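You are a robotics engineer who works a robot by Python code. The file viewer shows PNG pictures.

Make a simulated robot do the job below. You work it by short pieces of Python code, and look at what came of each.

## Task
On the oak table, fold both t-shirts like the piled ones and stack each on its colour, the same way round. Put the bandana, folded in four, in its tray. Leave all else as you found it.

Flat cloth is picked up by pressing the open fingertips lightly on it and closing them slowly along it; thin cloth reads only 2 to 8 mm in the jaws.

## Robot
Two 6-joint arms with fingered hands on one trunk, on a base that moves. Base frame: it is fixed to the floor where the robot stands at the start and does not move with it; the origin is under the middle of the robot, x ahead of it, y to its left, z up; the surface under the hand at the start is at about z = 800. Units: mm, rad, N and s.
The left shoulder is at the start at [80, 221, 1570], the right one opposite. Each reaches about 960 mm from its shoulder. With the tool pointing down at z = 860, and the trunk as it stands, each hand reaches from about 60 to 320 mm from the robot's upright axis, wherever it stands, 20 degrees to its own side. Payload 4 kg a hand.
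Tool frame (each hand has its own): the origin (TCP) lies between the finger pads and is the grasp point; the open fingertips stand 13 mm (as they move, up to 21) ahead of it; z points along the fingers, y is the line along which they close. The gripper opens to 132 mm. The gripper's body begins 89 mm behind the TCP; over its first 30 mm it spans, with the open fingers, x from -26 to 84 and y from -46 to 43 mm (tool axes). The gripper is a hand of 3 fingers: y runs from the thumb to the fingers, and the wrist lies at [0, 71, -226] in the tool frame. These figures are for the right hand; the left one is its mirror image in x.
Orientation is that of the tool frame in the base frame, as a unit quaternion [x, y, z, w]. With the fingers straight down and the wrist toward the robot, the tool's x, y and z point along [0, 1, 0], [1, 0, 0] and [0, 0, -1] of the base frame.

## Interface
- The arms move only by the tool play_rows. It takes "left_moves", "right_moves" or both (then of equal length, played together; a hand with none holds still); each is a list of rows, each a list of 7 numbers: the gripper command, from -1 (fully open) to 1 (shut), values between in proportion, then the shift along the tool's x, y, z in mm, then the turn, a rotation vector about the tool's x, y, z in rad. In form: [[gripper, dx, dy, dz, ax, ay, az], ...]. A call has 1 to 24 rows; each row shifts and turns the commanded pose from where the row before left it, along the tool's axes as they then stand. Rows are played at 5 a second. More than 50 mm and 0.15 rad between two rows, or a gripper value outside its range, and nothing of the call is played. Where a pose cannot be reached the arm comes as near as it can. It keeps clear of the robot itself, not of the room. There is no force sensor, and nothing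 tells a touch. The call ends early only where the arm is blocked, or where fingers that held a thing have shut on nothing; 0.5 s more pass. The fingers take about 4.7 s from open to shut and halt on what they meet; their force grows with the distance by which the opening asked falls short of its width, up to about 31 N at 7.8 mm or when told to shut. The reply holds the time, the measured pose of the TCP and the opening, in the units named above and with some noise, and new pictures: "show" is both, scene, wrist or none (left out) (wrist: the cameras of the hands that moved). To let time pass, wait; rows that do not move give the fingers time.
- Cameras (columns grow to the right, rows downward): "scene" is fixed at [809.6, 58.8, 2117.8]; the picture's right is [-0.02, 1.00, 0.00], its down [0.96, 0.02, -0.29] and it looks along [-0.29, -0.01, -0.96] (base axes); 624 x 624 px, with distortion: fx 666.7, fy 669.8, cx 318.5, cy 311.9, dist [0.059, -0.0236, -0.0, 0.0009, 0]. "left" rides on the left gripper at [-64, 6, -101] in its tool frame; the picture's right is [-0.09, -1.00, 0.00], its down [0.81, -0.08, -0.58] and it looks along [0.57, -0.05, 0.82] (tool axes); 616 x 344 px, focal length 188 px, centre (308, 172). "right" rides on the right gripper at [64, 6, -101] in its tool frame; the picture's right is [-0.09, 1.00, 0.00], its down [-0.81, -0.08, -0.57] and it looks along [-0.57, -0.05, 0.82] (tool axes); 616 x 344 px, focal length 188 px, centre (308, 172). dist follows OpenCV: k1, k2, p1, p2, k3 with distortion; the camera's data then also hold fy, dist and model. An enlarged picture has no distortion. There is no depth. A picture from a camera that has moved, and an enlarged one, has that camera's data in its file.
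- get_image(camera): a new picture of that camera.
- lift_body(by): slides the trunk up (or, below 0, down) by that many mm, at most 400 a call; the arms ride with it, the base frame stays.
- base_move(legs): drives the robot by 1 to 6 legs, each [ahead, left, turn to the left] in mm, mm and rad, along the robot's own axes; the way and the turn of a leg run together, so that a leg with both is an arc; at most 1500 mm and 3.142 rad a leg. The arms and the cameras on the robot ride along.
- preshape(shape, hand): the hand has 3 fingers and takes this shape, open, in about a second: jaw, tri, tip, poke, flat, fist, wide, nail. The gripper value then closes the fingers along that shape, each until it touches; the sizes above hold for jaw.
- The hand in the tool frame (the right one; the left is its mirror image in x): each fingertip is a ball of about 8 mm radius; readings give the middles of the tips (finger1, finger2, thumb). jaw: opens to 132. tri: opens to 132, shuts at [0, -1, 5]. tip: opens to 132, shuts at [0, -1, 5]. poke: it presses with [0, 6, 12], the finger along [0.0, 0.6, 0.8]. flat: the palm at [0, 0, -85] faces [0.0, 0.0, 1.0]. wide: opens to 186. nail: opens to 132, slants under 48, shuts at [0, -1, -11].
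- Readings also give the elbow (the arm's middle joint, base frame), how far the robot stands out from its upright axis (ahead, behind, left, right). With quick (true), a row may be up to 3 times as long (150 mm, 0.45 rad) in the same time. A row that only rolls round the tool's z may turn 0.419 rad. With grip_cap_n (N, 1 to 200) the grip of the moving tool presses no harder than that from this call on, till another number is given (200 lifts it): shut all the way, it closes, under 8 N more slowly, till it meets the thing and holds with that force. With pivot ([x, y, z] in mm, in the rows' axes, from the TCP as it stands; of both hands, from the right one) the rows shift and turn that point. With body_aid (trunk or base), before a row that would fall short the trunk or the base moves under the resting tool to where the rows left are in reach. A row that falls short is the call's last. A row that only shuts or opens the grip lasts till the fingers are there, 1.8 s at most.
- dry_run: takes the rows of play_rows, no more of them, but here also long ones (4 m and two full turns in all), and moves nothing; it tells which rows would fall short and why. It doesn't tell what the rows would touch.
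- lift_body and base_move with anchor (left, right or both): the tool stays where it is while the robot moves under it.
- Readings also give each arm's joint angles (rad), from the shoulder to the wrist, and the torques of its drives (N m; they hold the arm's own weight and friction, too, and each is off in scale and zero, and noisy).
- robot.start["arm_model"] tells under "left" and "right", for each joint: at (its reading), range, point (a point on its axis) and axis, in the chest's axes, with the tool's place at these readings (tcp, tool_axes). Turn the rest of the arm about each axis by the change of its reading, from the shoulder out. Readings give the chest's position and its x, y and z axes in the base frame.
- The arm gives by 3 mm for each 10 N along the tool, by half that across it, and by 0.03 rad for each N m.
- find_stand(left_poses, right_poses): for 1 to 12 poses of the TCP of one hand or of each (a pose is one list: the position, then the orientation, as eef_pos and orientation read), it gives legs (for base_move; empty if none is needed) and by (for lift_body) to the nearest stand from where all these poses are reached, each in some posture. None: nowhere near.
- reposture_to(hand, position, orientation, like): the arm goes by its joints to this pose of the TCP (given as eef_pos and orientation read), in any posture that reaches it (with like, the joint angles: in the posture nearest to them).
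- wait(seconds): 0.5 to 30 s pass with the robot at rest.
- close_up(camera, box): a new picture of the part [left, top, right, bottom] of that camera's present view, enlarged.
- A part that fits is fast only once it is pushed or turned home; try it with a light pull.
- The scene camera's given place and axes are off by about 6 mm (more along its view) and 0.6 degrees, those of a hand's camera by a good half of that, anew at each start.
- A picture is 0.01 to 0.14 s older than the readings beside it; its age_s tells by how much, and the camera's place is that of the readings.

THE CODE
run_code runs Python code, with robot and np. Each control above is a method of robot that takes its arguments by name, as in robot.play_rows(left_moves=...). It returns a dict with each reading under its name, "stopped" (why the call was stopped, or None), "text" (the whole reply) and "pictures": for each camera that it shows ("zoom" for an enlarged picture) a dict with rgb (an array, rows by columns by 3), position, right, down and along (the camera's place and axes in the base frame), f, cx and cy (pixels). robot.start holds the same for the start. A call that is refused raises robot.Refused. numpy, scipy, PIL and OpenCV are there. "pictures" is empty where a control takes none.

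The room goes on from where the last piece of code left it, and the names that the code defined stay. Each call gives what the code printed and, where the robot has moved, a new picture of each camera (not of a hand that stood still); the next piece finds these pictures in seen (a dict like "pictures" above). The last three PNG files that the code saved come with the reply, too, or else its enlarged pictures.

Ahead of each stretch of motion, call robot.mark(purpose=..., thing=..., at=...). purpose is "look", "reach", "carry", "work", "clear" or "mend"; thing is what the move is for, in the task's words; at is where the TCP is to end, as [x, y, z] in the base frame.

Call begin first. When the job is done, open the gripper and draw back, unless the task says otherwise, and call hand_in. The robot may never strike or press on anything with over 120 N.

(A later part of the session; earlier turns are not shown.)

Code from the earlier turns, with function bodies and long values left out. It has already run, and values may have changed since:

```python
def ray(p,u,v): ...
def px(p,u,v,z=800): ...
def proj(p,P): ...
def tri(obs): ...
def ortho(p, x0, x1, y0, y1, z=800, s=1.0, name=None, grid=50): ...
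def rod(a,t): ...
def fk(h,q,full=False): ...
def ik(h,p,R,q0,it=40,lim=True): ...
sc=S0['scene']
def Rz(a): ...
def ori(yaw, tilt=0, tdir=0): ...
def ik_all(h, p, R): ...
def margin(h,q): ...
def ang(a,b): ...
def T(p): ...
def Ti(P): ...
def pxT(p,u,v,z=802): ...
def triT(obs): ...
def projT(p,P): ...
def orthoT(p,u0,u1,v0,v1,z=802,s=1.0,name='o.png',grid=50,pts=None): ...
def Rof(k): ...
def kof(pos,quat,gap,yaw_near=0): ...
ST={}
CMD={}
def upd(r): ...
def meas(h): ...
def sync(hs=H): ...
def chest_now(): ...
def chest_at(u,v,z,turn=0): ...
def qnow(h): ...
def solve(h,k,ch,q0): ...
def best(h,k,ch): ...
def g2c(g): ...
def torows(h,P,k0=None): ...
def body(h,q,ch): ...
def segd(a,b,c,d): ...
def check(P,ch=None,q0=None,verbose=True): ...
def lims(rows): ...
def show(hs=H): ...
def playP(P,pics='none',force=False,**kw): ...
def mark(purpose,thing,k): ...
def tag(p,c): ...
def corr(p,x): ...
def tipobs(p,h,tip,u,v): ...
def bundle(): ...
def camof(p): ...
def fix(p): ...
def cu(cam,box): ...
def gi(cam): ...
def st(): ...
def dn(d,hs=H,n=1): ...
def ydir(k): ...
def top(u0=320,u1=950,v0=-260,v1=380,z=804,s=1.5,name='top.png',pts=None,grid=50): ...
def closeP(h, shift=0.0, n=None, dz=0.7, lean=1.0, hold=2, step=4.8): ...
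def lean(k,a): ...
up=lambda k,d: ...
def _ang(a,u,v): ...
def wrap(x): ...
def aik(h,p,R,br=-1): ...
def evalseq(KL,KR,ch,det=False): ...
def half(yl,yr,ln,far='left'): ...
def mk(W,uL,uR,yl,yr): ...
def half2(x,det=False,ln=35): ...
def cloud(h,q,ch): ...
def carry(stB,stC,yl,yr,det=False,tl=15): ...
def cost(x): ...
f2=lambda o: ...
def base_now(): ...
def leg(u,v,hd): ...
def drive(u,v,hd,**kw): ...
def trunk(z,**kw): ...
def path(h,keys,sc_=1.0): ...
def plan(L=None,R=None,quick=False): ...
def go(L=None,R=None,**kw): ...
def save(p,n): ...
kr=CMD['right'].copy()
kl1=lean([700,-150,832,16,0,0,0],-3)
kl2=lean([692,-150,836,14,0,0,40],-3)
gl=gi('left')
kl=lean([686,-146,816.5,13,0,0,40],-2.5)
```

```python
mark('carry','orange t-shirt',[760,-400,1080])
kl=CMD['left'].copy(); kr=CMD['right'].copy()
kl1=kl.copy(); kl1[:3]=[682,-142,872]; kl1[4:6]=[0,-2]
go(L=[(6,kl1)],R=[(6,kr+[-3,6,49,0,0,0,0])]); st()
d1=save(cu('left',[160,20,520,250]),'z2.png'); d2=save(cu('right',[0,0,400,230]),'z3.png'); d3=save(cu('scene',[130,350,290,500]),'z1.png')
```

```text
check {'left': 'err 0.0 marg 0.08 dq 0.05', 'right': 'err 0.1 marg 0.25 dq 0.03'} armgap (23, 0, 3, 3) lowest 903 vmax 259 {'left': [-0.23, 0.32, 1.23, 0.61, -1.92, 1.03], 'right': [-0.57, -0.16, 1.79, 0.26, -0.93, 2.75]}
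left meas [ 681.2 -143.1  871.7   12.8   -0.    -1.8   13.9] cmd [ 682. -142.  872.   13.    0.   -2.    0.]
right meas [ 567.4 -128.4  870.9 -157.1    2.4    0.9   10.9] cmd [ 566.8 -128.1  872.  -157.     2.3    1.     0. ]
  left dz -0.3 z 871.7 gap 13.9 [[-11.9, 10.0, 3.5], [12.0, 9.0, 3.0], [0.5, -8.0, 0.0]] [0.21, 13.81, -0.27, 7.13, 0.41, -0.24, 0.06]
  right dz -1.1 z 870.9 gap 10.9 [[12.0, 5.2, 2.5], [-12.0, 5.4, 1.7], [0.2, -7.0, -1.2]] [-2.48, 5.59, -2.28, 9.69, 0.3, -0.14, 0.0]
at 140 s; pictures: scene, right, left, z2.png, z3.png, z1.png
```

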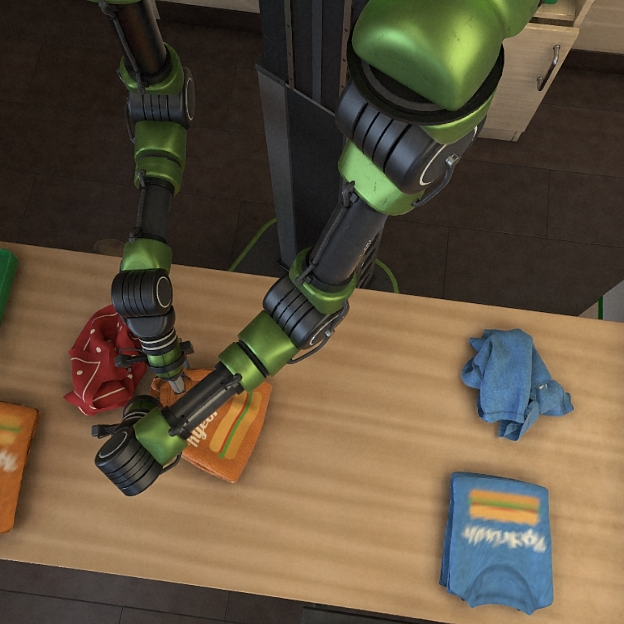

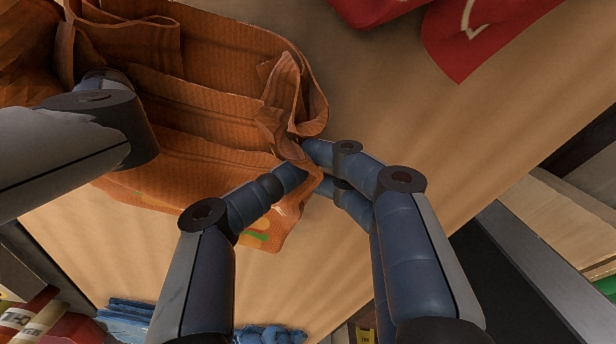

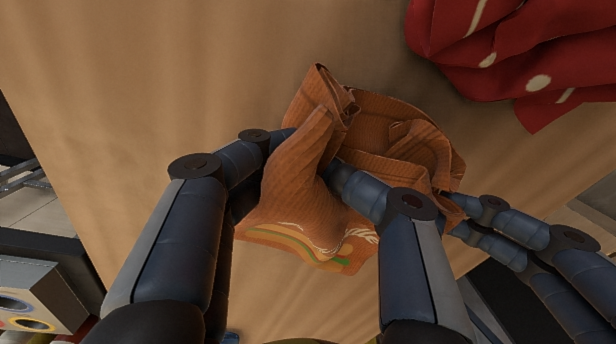

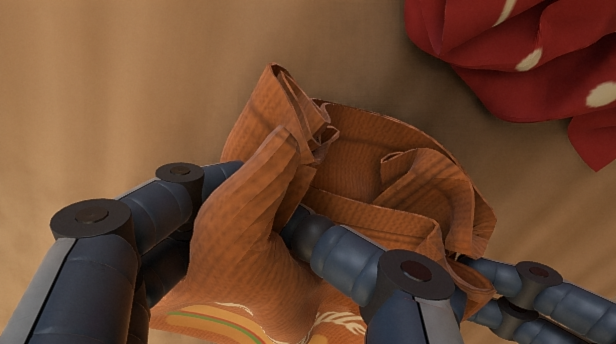

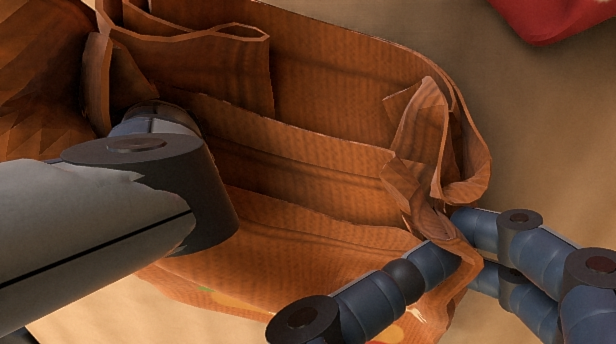

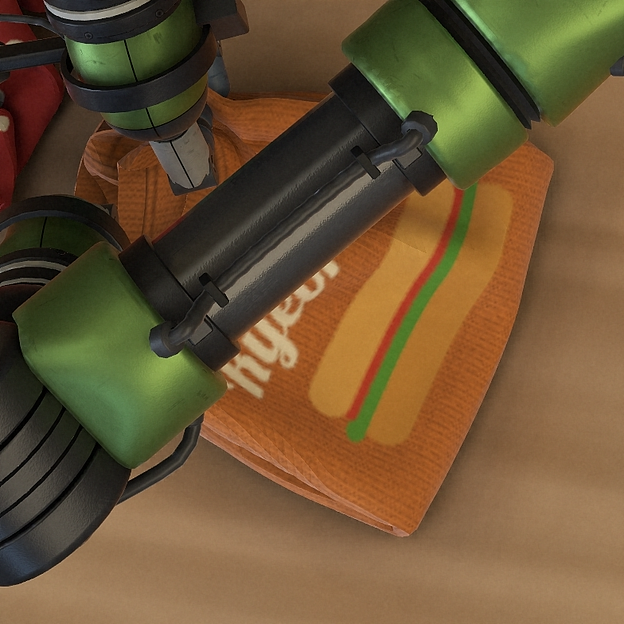

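```python
def pair(M,z,phi,sep,yl0,yr0,tilt=0,tdir=0,g=0):
    # M midpoint, phi direction right->left; yaws are given relative to phi
    d=np.array([np.cos(np.radians(phi)),np.sin(np.radians(phi))])*sep/2; tu,tv=tilt*np.cos(np.radians(tdir)),tilt*np.sin(np.radians(tdir))
    return np.array([M[0]+d[0],M[1]+d[1],z,yl0+phi,tu,tv,g]),np.array([M[0]-d[0],M[1]-d[1],z,yr0+phi,tu,tv,g])
def keys(seq): return [(n,p[0]) for n,p in seq],[(n,p[1]) for n,p in seq]
yl0,yr0=13+7,-157+7
seq=[(5,pair((640,-105),950,-5,117,yl0,yr0,10,-27)),(10,pair((690,-70),1040,8,117,yl0,yr0,26,-27)),(20,pair((740,-110),1100,61,117,yl0,yr0,42,-27))]
P=plan(*keys(seq)); ok,q,d=check(P); print(len(P['left']))
for st_ in ((205,-420,2),(215,-440,2),(215,-470,2)):
  for cz in (1487,1440):
    S=[pair((740,-491),1100,90,117,yl0,yr0,42,2),pair((675,-491),1045,90,117,yl0,yr0,38,2),pair((780,-491),960,90,117,yl0,yr0,22,2),pair((852,-491),868,90,117,yl0,yr0,8,2)]
    print(st_,cz,evalseq([a for a,b in S],[b for a,b in S],chest_at(st_[0],st_[1],cz,st_[2]),True))
```

```text
check {'left': 'err 23.9 marg 0.00 dq 0.11', 'right': 'err 0.0 marg 0.11 dq 0.13'} armgap (3, 15, 3, 3) lowest 965 vmax 264 {'left': [0.04, -0.13, 2.24, 0.74, -1.24, 1.66], 'right': [-0.55, 0.16, 2.03, 0.34, -1.57, 1.51]}
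20
(205, -420, 2) 1487 (np.float64(0.20870704390127015), np.float64(24.967811210757233), [([-0.57, -0.03, 2.14, 0.19, -1.0, 2.18], [-0.04, -0.02, 2.25, 0.61, -1.8, 1.16], 25), ([-0.66, -0.2, 2.16, 0.12, -0.91, 2.28], [-0.05, -0.23, 2.29, 0.6, -1.72, 1.12], 25), ([-0.44, 0.14, 1.66, 0.42, -1.02, 2.12], [-0.02, 0.16, 1.7, 0.62, -1.78, 1.14], 25), ([-0.35, 0.5, 0.93, 0.62, -0.93, 1.93], [-0.01, 0.56, 0.85, 0.61, -1.62, 1.02], 25)])
(205, -420, 2) 1440 (np.float64(0.08254763182088176), np.float64(24.967843769059627), [([-0.57, 0.03, 2.22, 0.17, -1.15, 2.21], [-0.04, 0.06, 2.32, 0.64, -1.92, 1.25], 25), ([-0.66, -0.15, 2.27, 0.11, -1.06, 2.3], [-0.05, -0.16, 2.39, 0.62, -1.85, 1.22], 25), ([-0.44, 0.16, 1.77, 0.39, -1.14, 2.18], [-0.02, 0.19, 1.8, 0.64, -1.89, 1.22], 25), ([-0.35, 0.47, 1.12, 0.57, -1.06, 2.04], [-0.01, 0.52, 1.04, 0.62, -1.75, 1.11], 25)])
(215, -440, 2) 1487 (np.float64(0.2363343227165986), np.float64(24.971409996518503), [([-0.53, -0.08, 2.19, 0.23, -1.01, 2.14], [-0.1, -0.04, 2.27, 0.58, -1.77, 1.21], 25), ([-0.63, -0.25, 2.21, 0.16, -0.9, 2.24], [-0.13, -0.25, 2.31, 0.57, -1.68, 1.18], 25), ([-0.41, 0.09, 1.72, 0.45, -1.04, 2.09], [-0.07, 0.14, 1.72, 0.61, -1.76, 1.18], 25), ([-0.32, 0.44, 1.02, 0.62, -0.98, 1.93], [-0.05, 0.52, 0.91, 0.62, -1.62, 1.06], 25)])
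(215, -440, 2) 1440 (np.float64(0.10541687389263821), np.float64(24.971574130993147), [([-0.53, -0.01, 2.27, 0.21, -1.16, 2.18], [-0.1, 0.04, 2.35, 0.6, -1.9, 1.3], 25), ([-0.63, -0.2, 2.31, 0.15, -1.05, 2.27], [-0.13, -0.18, 2.41, 0.58, -1.81, 1.27], 25), ([-0.41, 0.11, 1.83, 0.42, -1.16, 2.15], [-0.07, 0.17, 1.83, 0.63, -1.87, 1.26], 25), ([-0.32, 0.42, 1.19, 0.57, -1.1, 2.03], [-0.05, 0.49, 1.09, 0.63, -1.75, 1.15], 25)])
(215, -470, 2) 1487 (np.float64(0.26899670471527726), np.float64(24.97329873095572), [([-0.45, -0.11, 2.22, 0.31, -1.03, 2.06], [-0.19, -0.03, 2.26, 0.53, -1.73, 1.27], 25), ([-0.53, -0.29, 2.25, 0.27, -0.91, 2.13], [-0.24, -0.23, 2.3, 0.52, -1.63, 1.26], 25), ([-0.34, 0.06, 1.75, 0.5, -1.08, 2.02], [-0.14, 0.15, 1.71, 0.6, -1.72, 1.24], 25), ([-0.27, 0.41, 1.06, 0.64, -1.02, 1.89], [-0.1, 0.54, 0.88, 0.62, -1.58, 1.1], 25)])
(215, -470, 2) 1440 (np.float64(0.14246522586433463), np.float64(24.973646277079467), [([-0.45, -0.05, 2.31, 0.29, -1.18, 2.11], [-0.19, 0.05, 2.33, 0.55, -1.86, 1.35], 25), ([-0.53, -0.25, 2.35, 0.24, -1.06, 2.17], [-0.24, -0.16, 2.39, 0.53, -1.77, 1.34], 25), ([-0.34, 0.09, 1.86, 0.47, -1.19, 2.09], [-0.14, 0.18, 1.81, 0.62, -1.83, 1.31], 25), ([-0.27, 0.39, 1.23, 0.59, -1.14, 1.99], [-0.1, 0.51, 1.08, 0.63, -1.71, 1.19], 25)])
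at 140 s; pictures: none, as the robot has not moved
```

```python
seq=[(4,pair((635,-118),925,-6,117,yl0,yr0,16,-30)),(10,pair((675,-85),1030,8,117,yl0,yr0,36,-30)),(20,pair((740,-110),1100,61,117,yl0,yr0,42,-27))]
P=plan(*keys(seq)); ok,q,d=check(P)
dr=robot.dry_run(left_moves=torows('left',P['left']),right_moves=torows('right',P['right']))['text']; print(dr[:300])
if ok and d>15 and dr.startswith('every'):
    playP(P); st()
    d3=save(cu('scene',[100,380,300,580]),'z1.png')
```

```text
check {'left': 'err 0.0 marg 0.09 dq 0.11', 'right': 'err 0.0 marg 0.06 dq 0.12'} armgap (13, 15, 3, 3) lowest 962 vmax 264 {'left': [0.04, -0.13, 2.24, 0.74, -1.24, 1.66], 'right': [-0.55, 0.16, 2.03, 0.34, -1.57, 1.51]}
every row is in reach
left fingertips at the last pose, as now bent (base frame): [[770.0, -141.0, 1103.0], [751.0, -139.0, 1088.0], [753.0, -155.0, 1102.0]]
right fingertips at the last pose, as now bent (base frame): [[699.0, -248.0, 1106.0], [679.0, -249.0, 1093.0], [690.0, -236.0, 1098.0]]
at 140 s; pictures: scene
```

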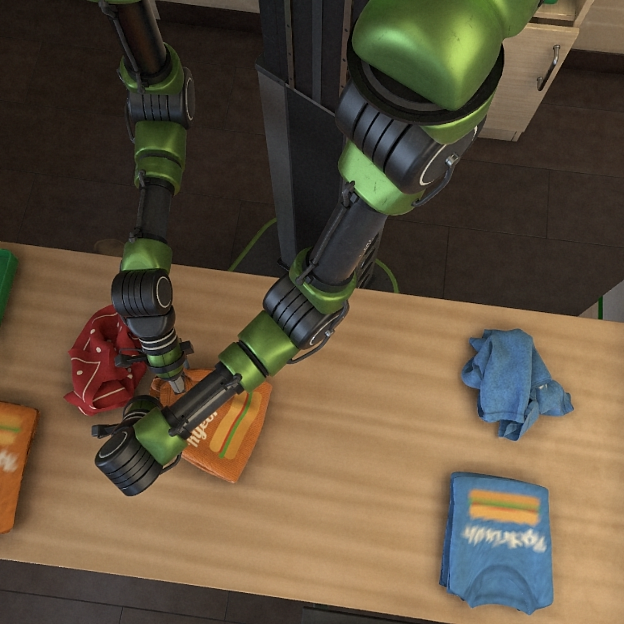

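```python
def pair(M,z,phi,sep,yl0,yr0,tilt=0,tdir=0,g=0,vee=0):
    e=np.array([np.cos(np.radians(phi)),np.sin(np.radians(phi))]); d=e*sep/2; t=tilt*np.array([np.cos(np.radians(tdir)),np.sin(np.radians(tdir))])
    return np.r_[np.array(M)+d,z,yl0+phi,t-vee*e,g],np.r_[np.array(M)-d,z,yr0+phi,t+vee*e,g]
seq=[(4,pair((635,-118),925,-6,117,yl0,yr0,19,-30,vee=3)),(10,pair((675,-85),1030,8,117,yl0,yr0,40,-33,vee=5)),(20,pair((740,-110),1100,61,117,yl0,yr0,44,-27,vee=5))]
P=plan(*keys(seq)); ok,q,d=check(P)
dr=robot.dry_run(left_moves=torows('left',P['left']),right_moves=torows('right',P['right']))['text']; print(dr[:30])
if ok and d>20 and dr.startswith('every'):
    playP(P); st()
    d3=save(cu('scene',[100,380,300,580]),'z1.png')
```

```text
check {'left': 'err 0.0 marg 0.09 dq 0.11', 'right': 'err 14.4 marg 0.00 dq 0.14'} armgap (27, 15, 3, 3) lowest 962 vmax 265 {'left': [0.1, -0.15, 2.22, 0.88, -1.22, 1.58], 'right': [-0.52, 0.11, 2.05, 0.42, -1.5, 1.45]}
right hand would fall short: r
at 140 s; pictures: scene
```

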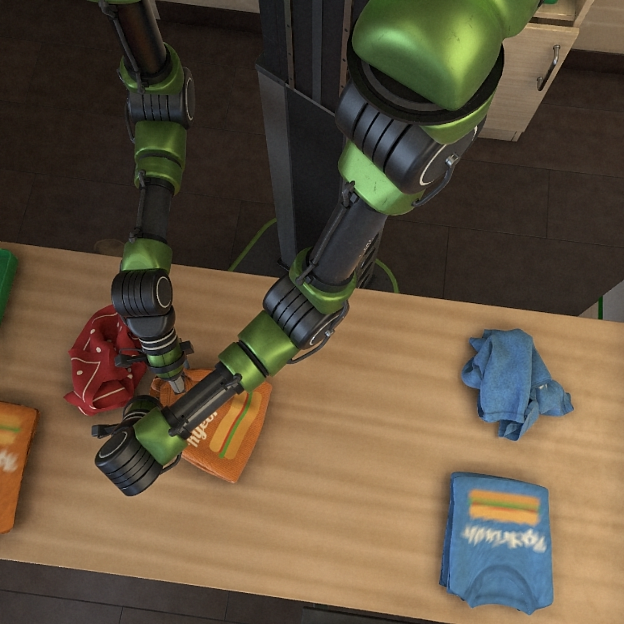

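```python
seq=[(4,pair((635,-118),925,0,117,yl0,yr0,15,-20,vee=2)),(10,pair((675,-85),1030,20,117,yl0,yr0,34,-25,vee=4)),(20,pair((740,-110),1100,61,117,yl0,yr0,44,-27,vee=4))]
P=plan(*keys(seq)); ok,q,d=check(P)
dr=robot.dry_run(left_moves=torows('left',P['left']),right_moves=torows('right',P['right']))['text']; print(dr[:30])
if ok and d>18 and dr.startswith('every'):
    playP(P); st()
    d3=save(cu('scene',[100,380,300,580]),'z1.png')
```

```text
check {'left': 'err 0.0 marg 0.08 dq 0.10', 'right': 'err 0.0 marg 0.26 dq 0.09'} armgap (30, 15, 3, 3) lowest 962 vmax 266 {'left': [0.09, -0.15, 2.22, 0.85, -1.22, 1.59], 'right': [-0.52, 0.12, 2.05, 0.4, -1.5, 1.46]}
every row is in reach
left fin
check {'left': 'err 0.0 marg 0.08 dq 0.10', 'right': 'err 0.0 marg 0.26 dq 0.09'} armgap (30, 15, 3, 3) lowest 962 vmax 266 {'left': [0.09, -0.15, 2.22, 0.85, -1.22, 1.59], 'right': [-0.52, 0.12, 2.05, 0.4, -1.5, 1.46]}
left meas [ 767.7  -60.4 1100.    80.6   37.1  -23.7   12.2] cmd [ 768.4  -58.8 1100.    81.    37.3  -23.5    0. ]
right meas [ 712.  -161.2 1099.8  -89.1   41.1  -16.4   10.5] cmd [ 711.6 -161.2 1100.   -89.    41.1  -16.5    0. ]
  left dz 0.0 z 1100.0 gap 12.2 [[-11.8, 9.4, 4.1], [12.0, 9.0, 3.0], [-0.2, -6.1, -0.7]] [0.78, 4.91, -0.38, 7.25, 0.49, 0.79, -0.14]
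  right dz -0.2 z 1099.8 gap 10.5 [[12.0, 5.2, 2.5], [-12.3, 4.6, 2.5], [0.2, -7.0, -1.2]] [-2.98, 11.3, -2.41, 8.39, 0.14, 0.09, -0.09]
at 145 s; pictures: scene, right, left, z1.png
```

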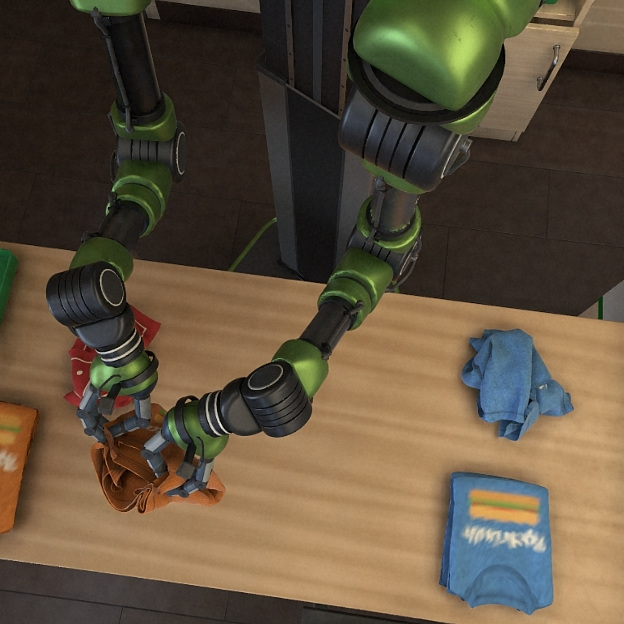

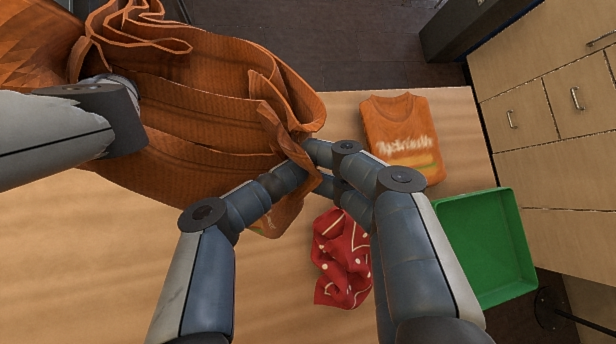

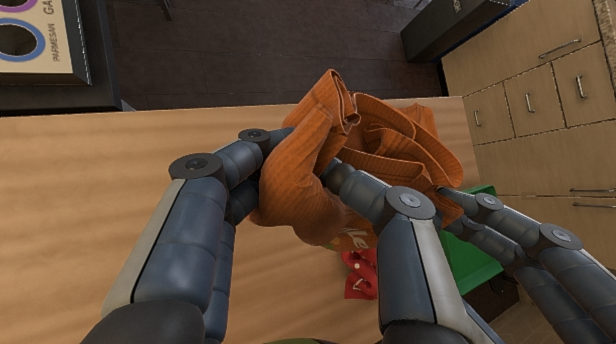

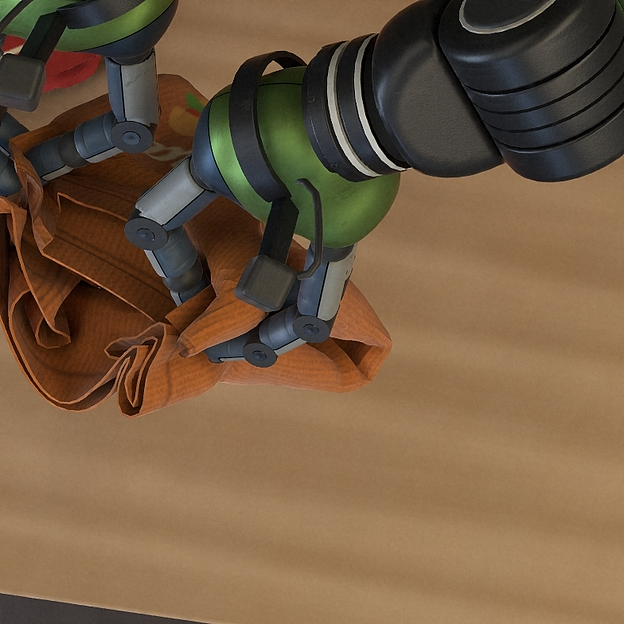

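```python
gr=gi('right'); print('pole base',pxT(gr,548,310,0),pxT(gr,535,310,0),'cabinet foot',pxT(gr,530,262,0),pxT(gr,470,75,0))
PO=cu('right',[330,75,480,205]); TR1=cu('right',[410,165,560,325]); BA1=cu('right',[280,195,400,320])
orthoT(PO,620,950,-620,-340,838,2.2,'p.png',20); orthoT(TR1,320,700,-820,-440,845,2,'t.png',20); save(BA1,'b.png')
```

```text
pole base [ -560.8 -2224.7     0. ] [ -521.8 -2086.5     0. ] cabinet foot [ -168.1 -2168.2     0. ] [ 1497.  -2045.1     0. ]
at 149 s; pictures: p.png, t.png, b.png
```

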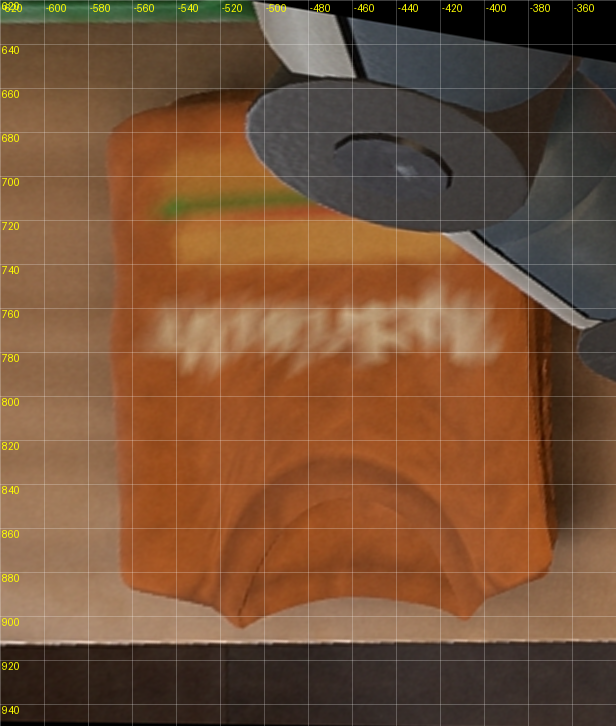

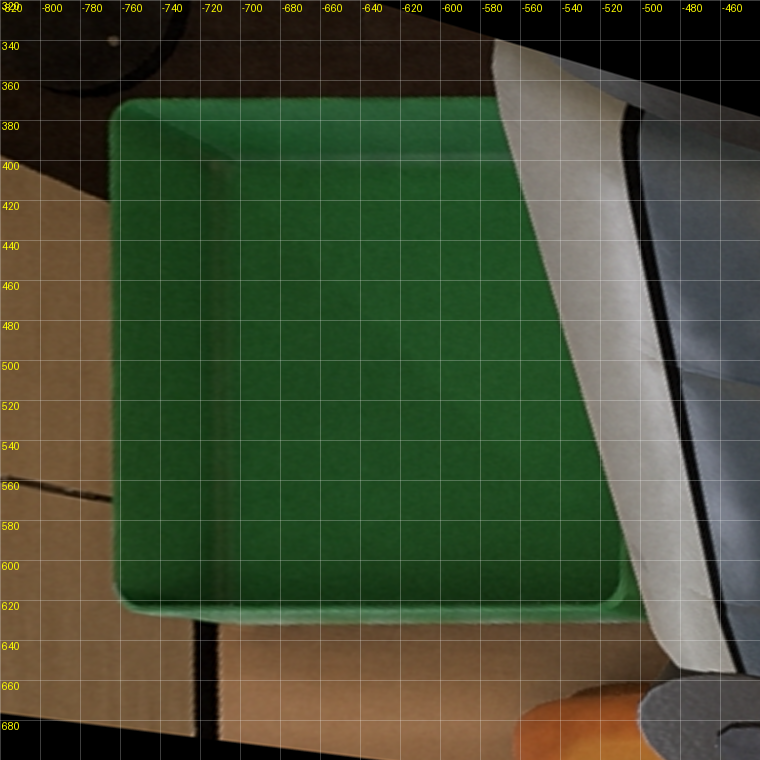

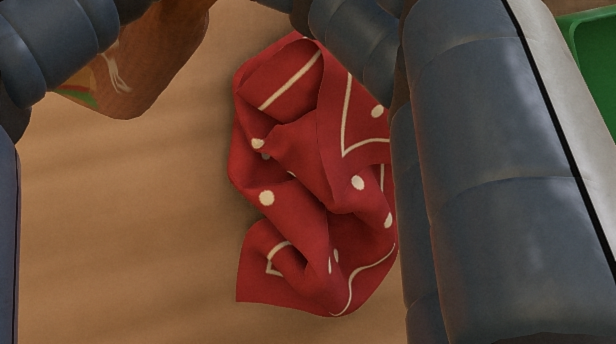

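```python
mark('carry','orange t-shirt',[690,-482,1062])
drive(210,-425,1.5)
seq=[(12,pair((690,-482),1062,90,117,yl0,yr0,38,0,vee=3))]
P=plan(*keys(seq)); ok,q,d=check(P)
if ok and d>15: playP(P); st()
d1=save(cu('left',[100,60,500,344]),'z1.png'); d2=save(cu('right',[100,60,500,344]),'z2.png')
```

```text
base [ 207.8 -431.9    1.6] None
left meas [ 748.6 -248.  1100.   109.6   44.1   -2.8   11.6] cmd [ 748.6 -248.  1100.   109.6   44.1   -2.8    0. ]
right meas [ 748.9 -363.8 1099.3  -60.    43.9    5.4   10.5] cmd [ 748.9 -363.8 1099.3  -60.    43.9    5.4    0. ]
check {'left': 'err 0.0 marg 0.32 dq 0.06', 'right': 'err 0.0 marg 0.27 dq 0.05'} armgap (37, 10, 3, 3) lowest 1056 vmax -125 {'left': [-0.53, -0.2, 2.2, 0.32, -0.93, 2.14], 'right': [-0.09, -0.16, 2.27, 0.62, -1.74, 1.18]}
check {'left': 'err 0.0 marg 0.32 dq 0.06', 'right': 'err 0.0 marg 0.27 dq 0.05'} armgap (37, 10, 3, 3) lowest 1056 vmax -125 {'left': [-0.53, -0.2, 2.2, 0.32, -0.93, 2.14], 'right': [-0.09, -0.16, 2.27, 0.62, -1.74, 1.18]}
left meas [ 690.7 -426.2 1062.   110.    38.1   -2.8   11.6] cmd [ 690.  -423.5 1062.   110.    38.    -3.     0. ]
right meas [ 690.9 -542.7 1061.   -60.1   38.1    3.4   10.5] cmd [ 690.  -540.5 1062.   -60.    38.     3.     0. ]
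  left dz 0.0 z 1062.0 gap 11.6 [[-11.8, 11.2, 3.8], [12.0, 9.0, 3.0], [0.1, -5.3, -1.0]] [0.56, 4.18, -0.38, 7.83, -0.03, 0.73, -0.12]
  right dz -1.0 z 1061.0 gap 10.5 [[12.0, 5.2, 2.5], [-12.3, 4.6, 2.5], [0.2, -7.0, -1.2]] [-2.52, 5.76, -1.9, 8.74, 0.41, 0.02, -0.02]
at 157 s; pictures: scene, right, left, z1.png, z2.png
```

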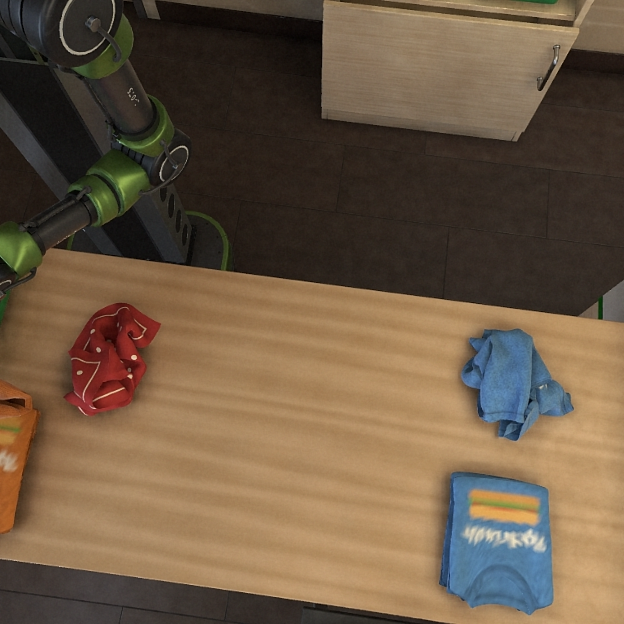

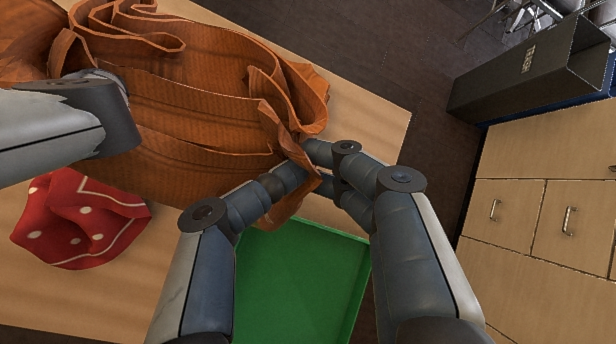

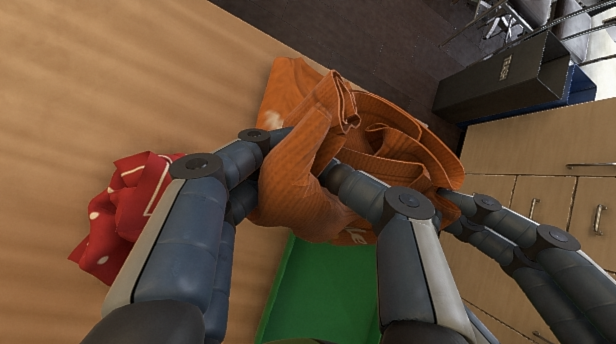

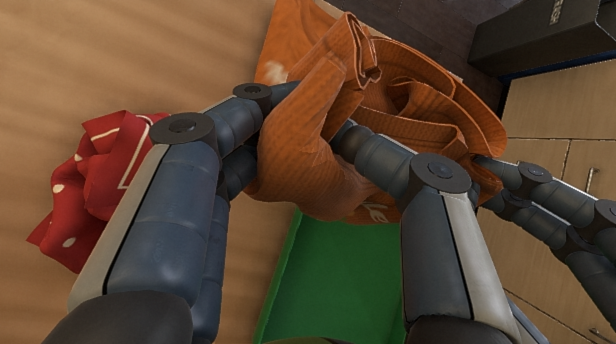

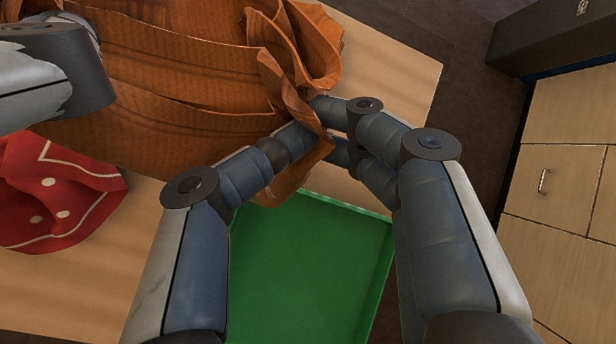

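```python
d3=save(cu('scene',[0,360,70,430]),'z3.png'); gr=gi('right'); gl=gi('left')
for z in (860,875,890): print(z,pxT(sc,32,400,z),pxT(gr,275,229,z),pxT(gl,375,243,z))
d2=save(cu('right',[230,170,350,250]),'z2.png'); d1=save(cu('left',[270,170,410,260]),'z1.png')
```

```text
860 [ 657.  -389.6  860. ] [ 599.9 -564.2  860. ] [ 616.3 -669.9  860. ]
875 [ 658.7 -383.1  875. ] [ 603.5 -562.2  875. ] [ 619.  -656.7  875. ]
890 [ 660.3 -376.6  890. ] [ 607.2 -560.2  890. ] [ 621.7 -643.6  890. ]
at 157 s; pictures: z3.png, z2.png, z1.png
```

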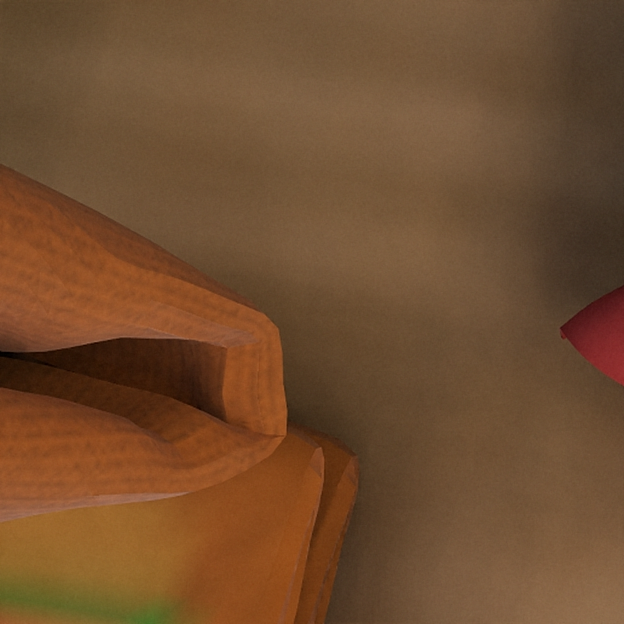

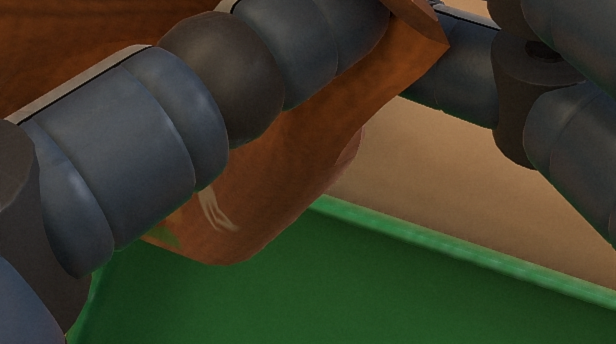

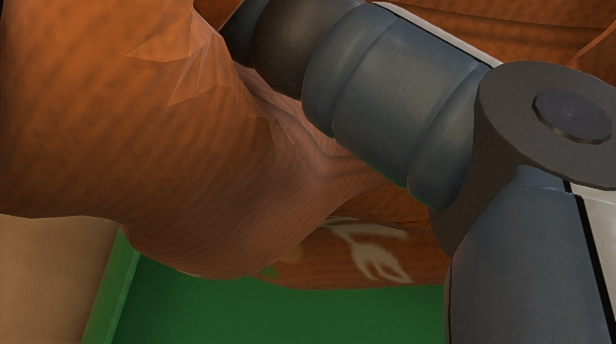

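```python
mark('carry','orange t-shirt',[852,-482,862])
sync(); CMD['left'][6]=CMD['right'][6]=0
M=-484
seq=[(3,pair((717,M),1036,90,117,yl0,yr0,36,0,vee=3)),(7,pair((752,M),985,90,117,yl0,yr0,29,0,vee=2)),(11,pair((800,M),925,90,118,yl0,yr0,19,0,vee=1)),(14,pair((834,M),886,90,119,yl0,yr0,11,0)),(17,pair((852,M),864,90,120,yl0,yr0,6,0))]
go(*keys(seq)); st()
d3=save(cu('scene',[0,380,150,540]),'z3.png')
```

```text
check {'left': 'err 0.0 marg 0.40 dq 0.12', 'right': 'err 0.0 marg 0.28 dq 0.14'} armgap (27, 13, 3, 3) lowest 942 vmax -141 {'left': [-0.3, 0.5, 0.9, 0.65, -0.97, 1.9], 'right': [-0.05, 0.62, 0.72, 0.61, -1.58, 1.03]}
left meas [ 851.  -423.8  864.   109.9    6.1   -0.2   11.6] cmd [ 852. -424.  864.  110.    6.    0.    0.]
right meas [ 851.3 -544.9  863.9  -59.9    5.9   -0.2   10.5] cmd [ 852. -544.  864.  -60.    6.    0.    0.]
  left dz 0.0 z 864.0 gap 11.6 [[-11.8, 11.2, 3.8], [12.0, 9.0, 3.0], [0.1, -5.3, -1.0]] [1.3, 16.36, -0.35, 6.27, -0.01, 0.34, -0.06]
  right dz -0.1 z 863.9 gap 10.5 [[12.0, 5.2, 2.5], [-12.3, 4.6, 2.5], [0.2, -7.0, -1.2]] [-1.34, 20.14, -2.42, 8.01, 0.23, -0.38, 0.0]
at 161 s; pictures: scene, right, left, z3.png
```

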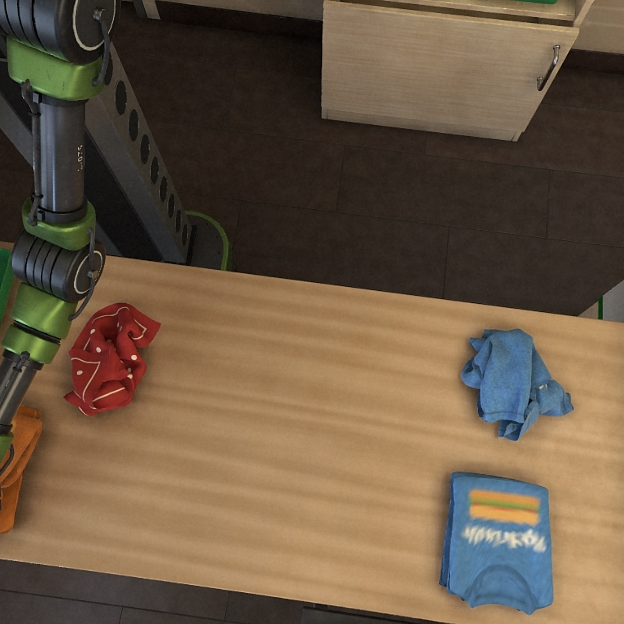

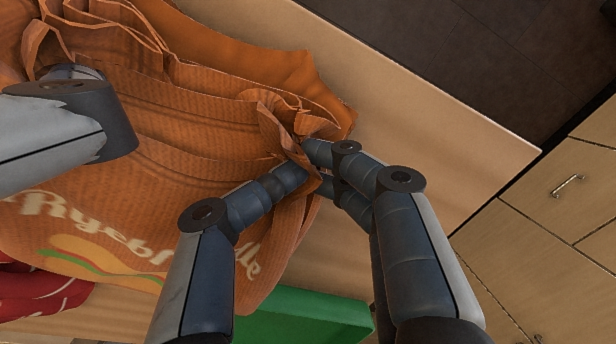

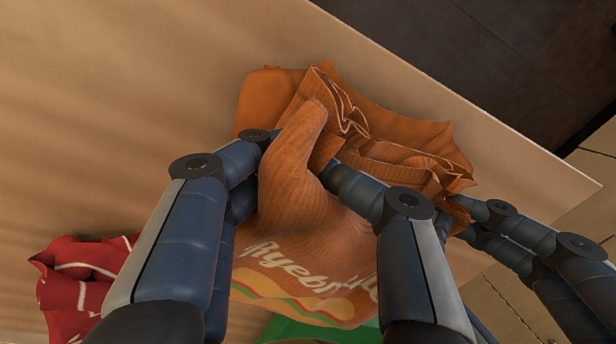

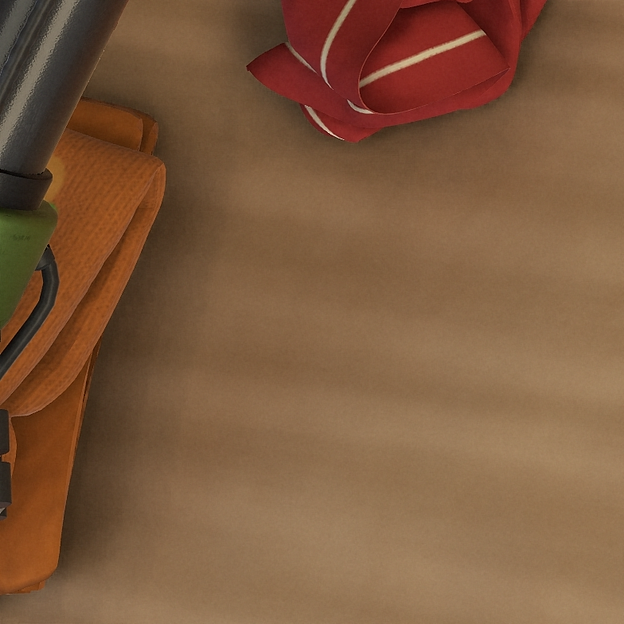

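```python
mark('clear','orange t-shirt',[830,-340,960])
go(L=[(2,[853,-423,852,108,3,0,0]),(10,[853,-402,851,100,0,0,40]),(14,[856,-368,858,96,0,0,40]),(17,[852,-345,885,96,4,0,40]),(22,[830,-340,965,96,14,0,44])],
   R=[(2,[853,-545,852,-62,3,0,0]),(10,[858,-558,851,-72,0,0,28]),(14,[863,-583,858,-80,0,0,28]),(17,[860,-600,885,-84,4,0,30]),(22,[835,-590,965,-90,14,0,36])])
gl=gi('left'); gr=gi('right'); orthoT(gl,620,950,-620,-340,860,2.2,'l.png',20); orthoT(gr,620,950,-620,-340,860,2.2,'r.png',20)
```

```text
check {'left': 'err 0.1 marg 0.59 dq 0.13', 'right': 'err 0.1 marg 0.35 dq 0.17'} armgap (29, 0, 3, 3) lowest 930 vmax -155 {'left': [-0.15, 0.31, 1.49, 0.66, -1.42, 1.73], 'right': [0.05, 0.3, 1.51, 0.7, -1.58, 1.55]}
left meas [ 829.7 -339.4  964.8   95.9   13.9   -0.1   42.8] cmd [ 830. -340.  965.   96.   14.    0.   44.]
right meas [ 835.3 -590.4  965.5  -90.1   13.9    0.1   36. ] cmd [ 835. -590.  965.  -90.   14.    0.   36.]
at 166 s; pictures: scene, right, left, l.png, r.png
```

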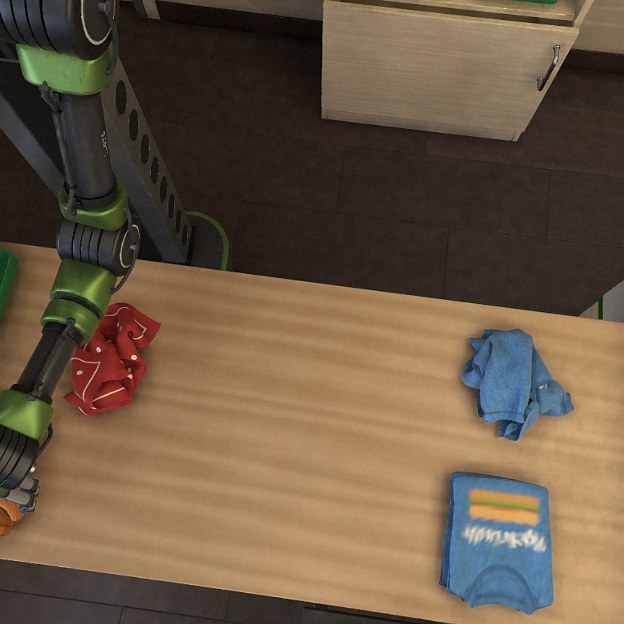

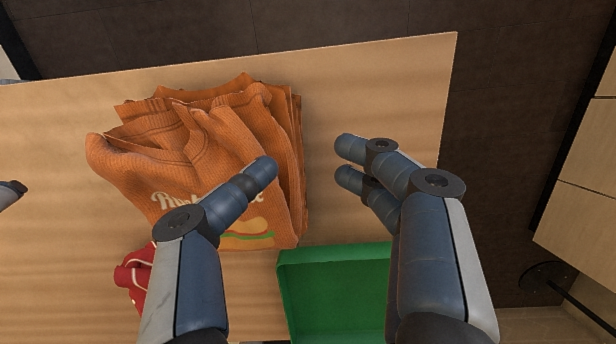

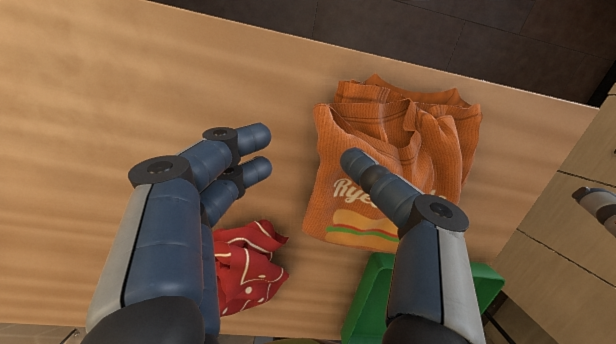

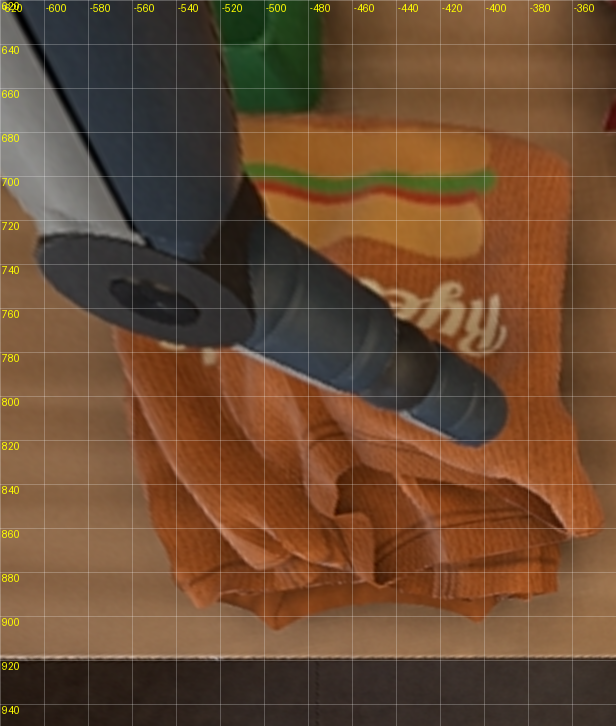

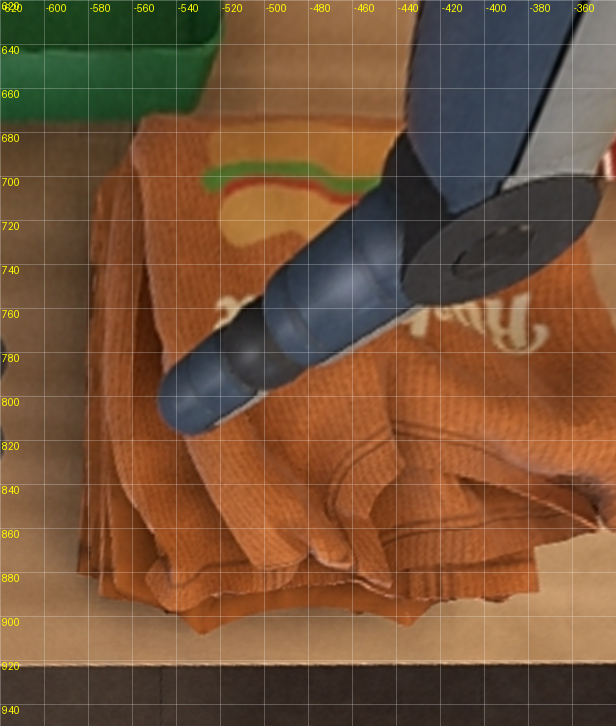

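```python
d1=save(cu('left',[295,60,505,200]),'z1.png'); d2=save(cu('right',[75,60,325,200]),'z2.png')
```

```text
at 166 s; pictures: z1.png, z2.png
```

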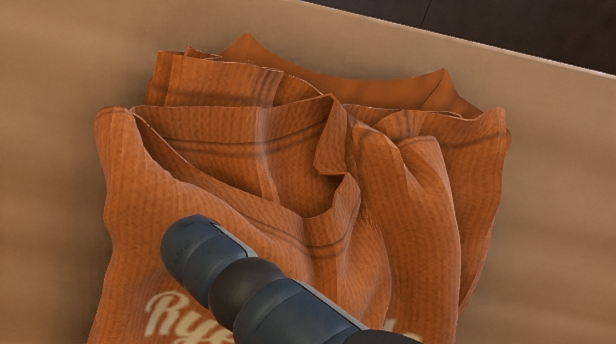

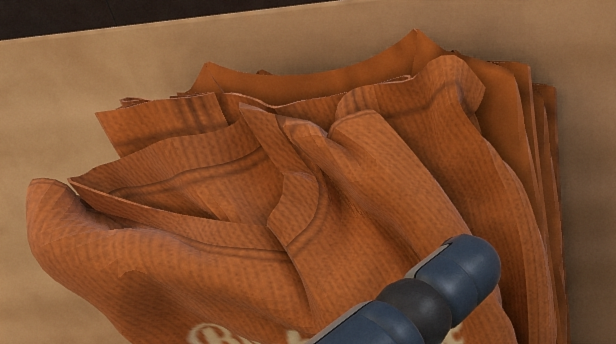

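```python
for nm,o in dict(Rsh=[(d1,436,139),(d2,378,112)],Rsh2=[(d1,398,145),(d2,330,128)],Rtip=[(d1,332,94),(d2,240,104)],Ltip=[(d1,132,109),(d2,68,179)],Lsh=[(d1,99,111),(d2,30,181)],hemR=[(d1,502,108),(d2,447,55)],hemL=[(d1,158,51),(d2,95,113)],pileR=[(d1,445,68),(d2,415,28)],pileL=[(d1,247,32),(d2,207,62)]).items(): print(nm,triT(o))
```

```text
Rsh (array([ 877.2, -505.2,  860.7]), [0.3, 0.3])
Rsh2 (array([ 871.8, -484.4,  865.9]), [1.4, 1.4])
Rtip (array([ 886. , -446.5,  864.3]), [0.3, 0.3])
Ltip (array([ 862.7, -360.1,  870.6]), [2.5, 2.4])
Lsh (array([ 861.5, -346.1,  874. ]), [2.9, 2.8])
hemR (array([ 897.5, -538.2,  851.5]), [0.8, 0.9])
hemL (array([ 889. , -368.6,  853.3]), [0.4, 0.4])
pileR (array([ 912.7, -519.2,  829.2]), [0.8, 0.8])
pileL (array([ 908. , -413.2,  830.6]), [0.1, 0.1])
at 166 s; pictures: none, as the robot has not moved
```

```python
mark('mend','orange t-shirt',[872,-556,864])
k=np.array([866,-511,863,-82,3,0,22.])
go(R=[(6,[860,-520,900,-83,5,0,22]),(10,k)])
d2=save(cu('right',[200,80,420,230]),'z1.png')
playP({'right':closeP('right',0,n=5,dz=-1,lean=0,hold=2)}); print(ST['right_finger_gap'])
d2=save(cu('right',[200,80,420,230]),'z2.png')
```

```text
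check {'right': 'err 0.0 marg 0.44 dq 0.11'} armgap (99, 8, 6, 3) lowest 942 vmax -155 {'right': [-0.09, 0.63, 0.69, 0.71, -1.36, 1.37]}
right meas [ 865.6 -511.7  863.8  -82.3    2.8   -0.3   23.8] cmd [ 866. -511.  863.  -82.    3.    0.   22.]
check {'right': 'err 0.0 marg 0.65 dq 0.06'} armgap (99, 0, 6, 3) lowest 941 vmax -154 {'right': [-0.09, 0.64, 0.69, 0.71, -1.35, 1.36]}
right meas [ 866.2 -511.7  862.   -82.3    2.9   -0.4    6.5] cmd [ 866. -511.  862.  -82.    3.    0.    0.]
6.5
at 171 s; pictures: scene, right, z1.png, z2.png
```

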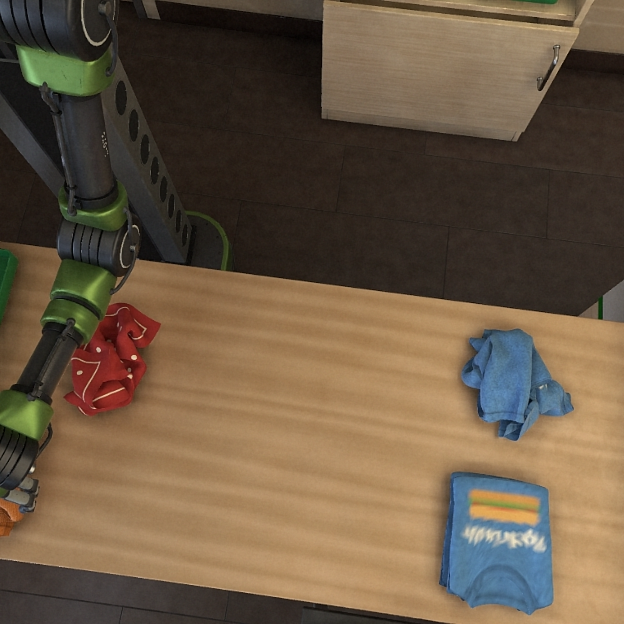

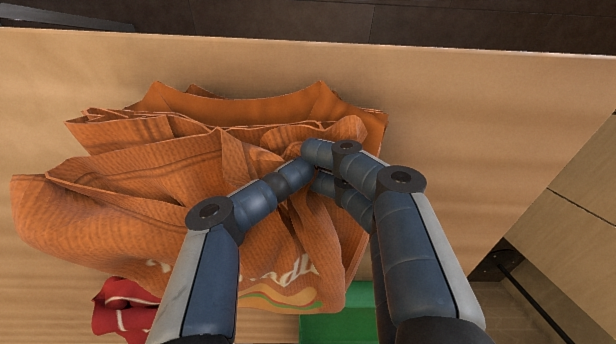

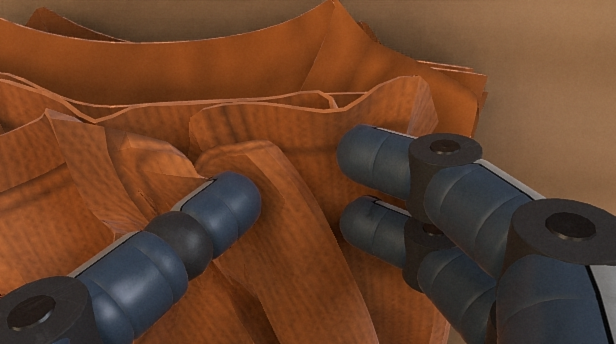

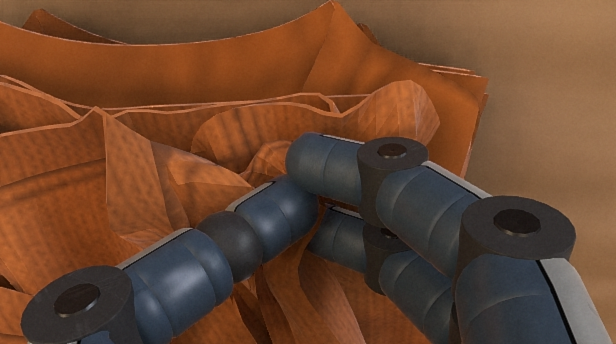

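```python
go(R=[(3,[870,-528,870,-84,3,0,0]),(7,[875,-557,864,-86,3,0,0])]); print(ST['right_finger_gap'])
d1=save(cu('left',[285,50,515,250]),'z1.png'); d2=save(cu('right',[0,50,420,330]),'z2.png')
```

```text
check {'right': 'err 0.1 marg 0.63 dq 0.03'} armgap (104, 0, 6, 3) lowest 943 vmax -154 {'right': [-0.01, 0.63, 0.7, 0.71, -1.37, 1.36]}
right meas [ 874.7 -557.4  864.4  -86.     3.     0.2    6.5] cmd [ 875. -557.  864.  -86.    3.    0.    0.]
6.5
at 173 s; pictures: scene, right, z1.png, z2.png
```

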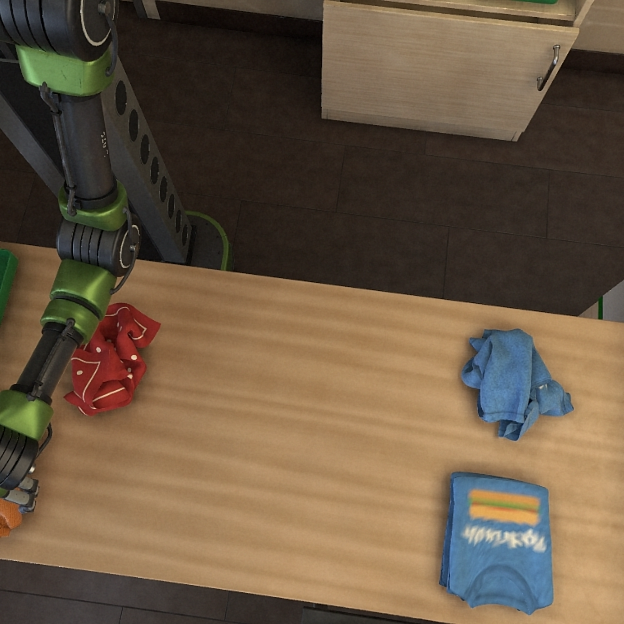

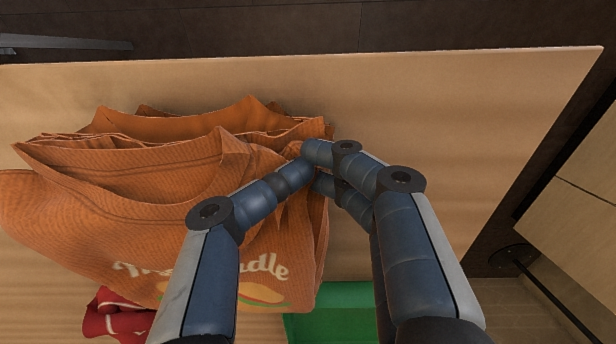

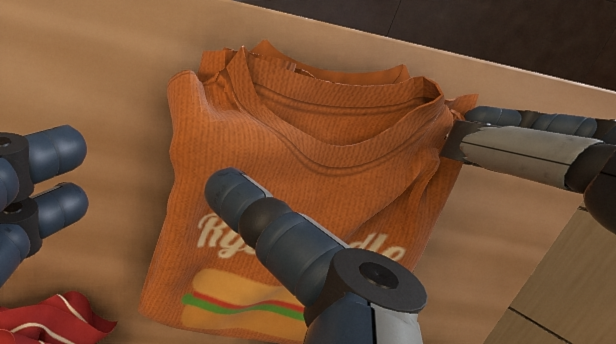

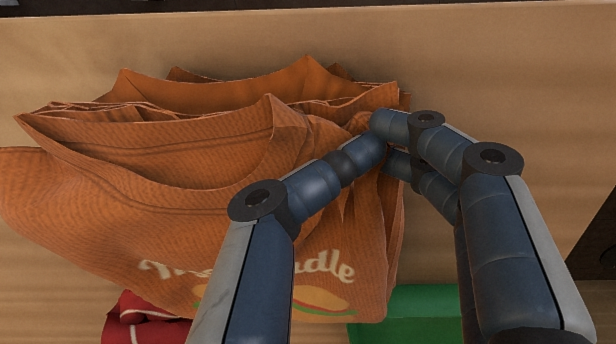

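```python
mark('clear','orange t-shirt',[800,-600,965])
go(R=[(2,[876,-564,861,-86,3,0,0]),(7,[876,-567,862,-86,3,0,20]),(11,[868,-578,905,-88,6,0,24]),(16,[810,-600,970,-95,14,0,30])])
gl=gi('left'); gr=gi('right'); orthoT(gl,620,950,-620,-320,860,2.2,'l.png',20); orthoT(gr,620,950,-620,-320,860,2.2,'r.png',20)
d2=save(cu('right',[60,20,360,250]),'z2.png')
```

```text
check {'right': 'err 0.0 marg 0.44 dq 0.13'} armgap (150, 0, 6, 3) lowest 940 vmax -155 {'right': [0.07, 0.22, 1.63, 0.71, -1.57, 1.63]}
right meas [ 809.3 -600.5  970.9  -94.8   13.8   -0.1   27.5] cmd [ 810. -600.  970.  -95.   14.    0.   30.]
at 178 s; pictures: scene, right, l.png, r.png, z2.png
```

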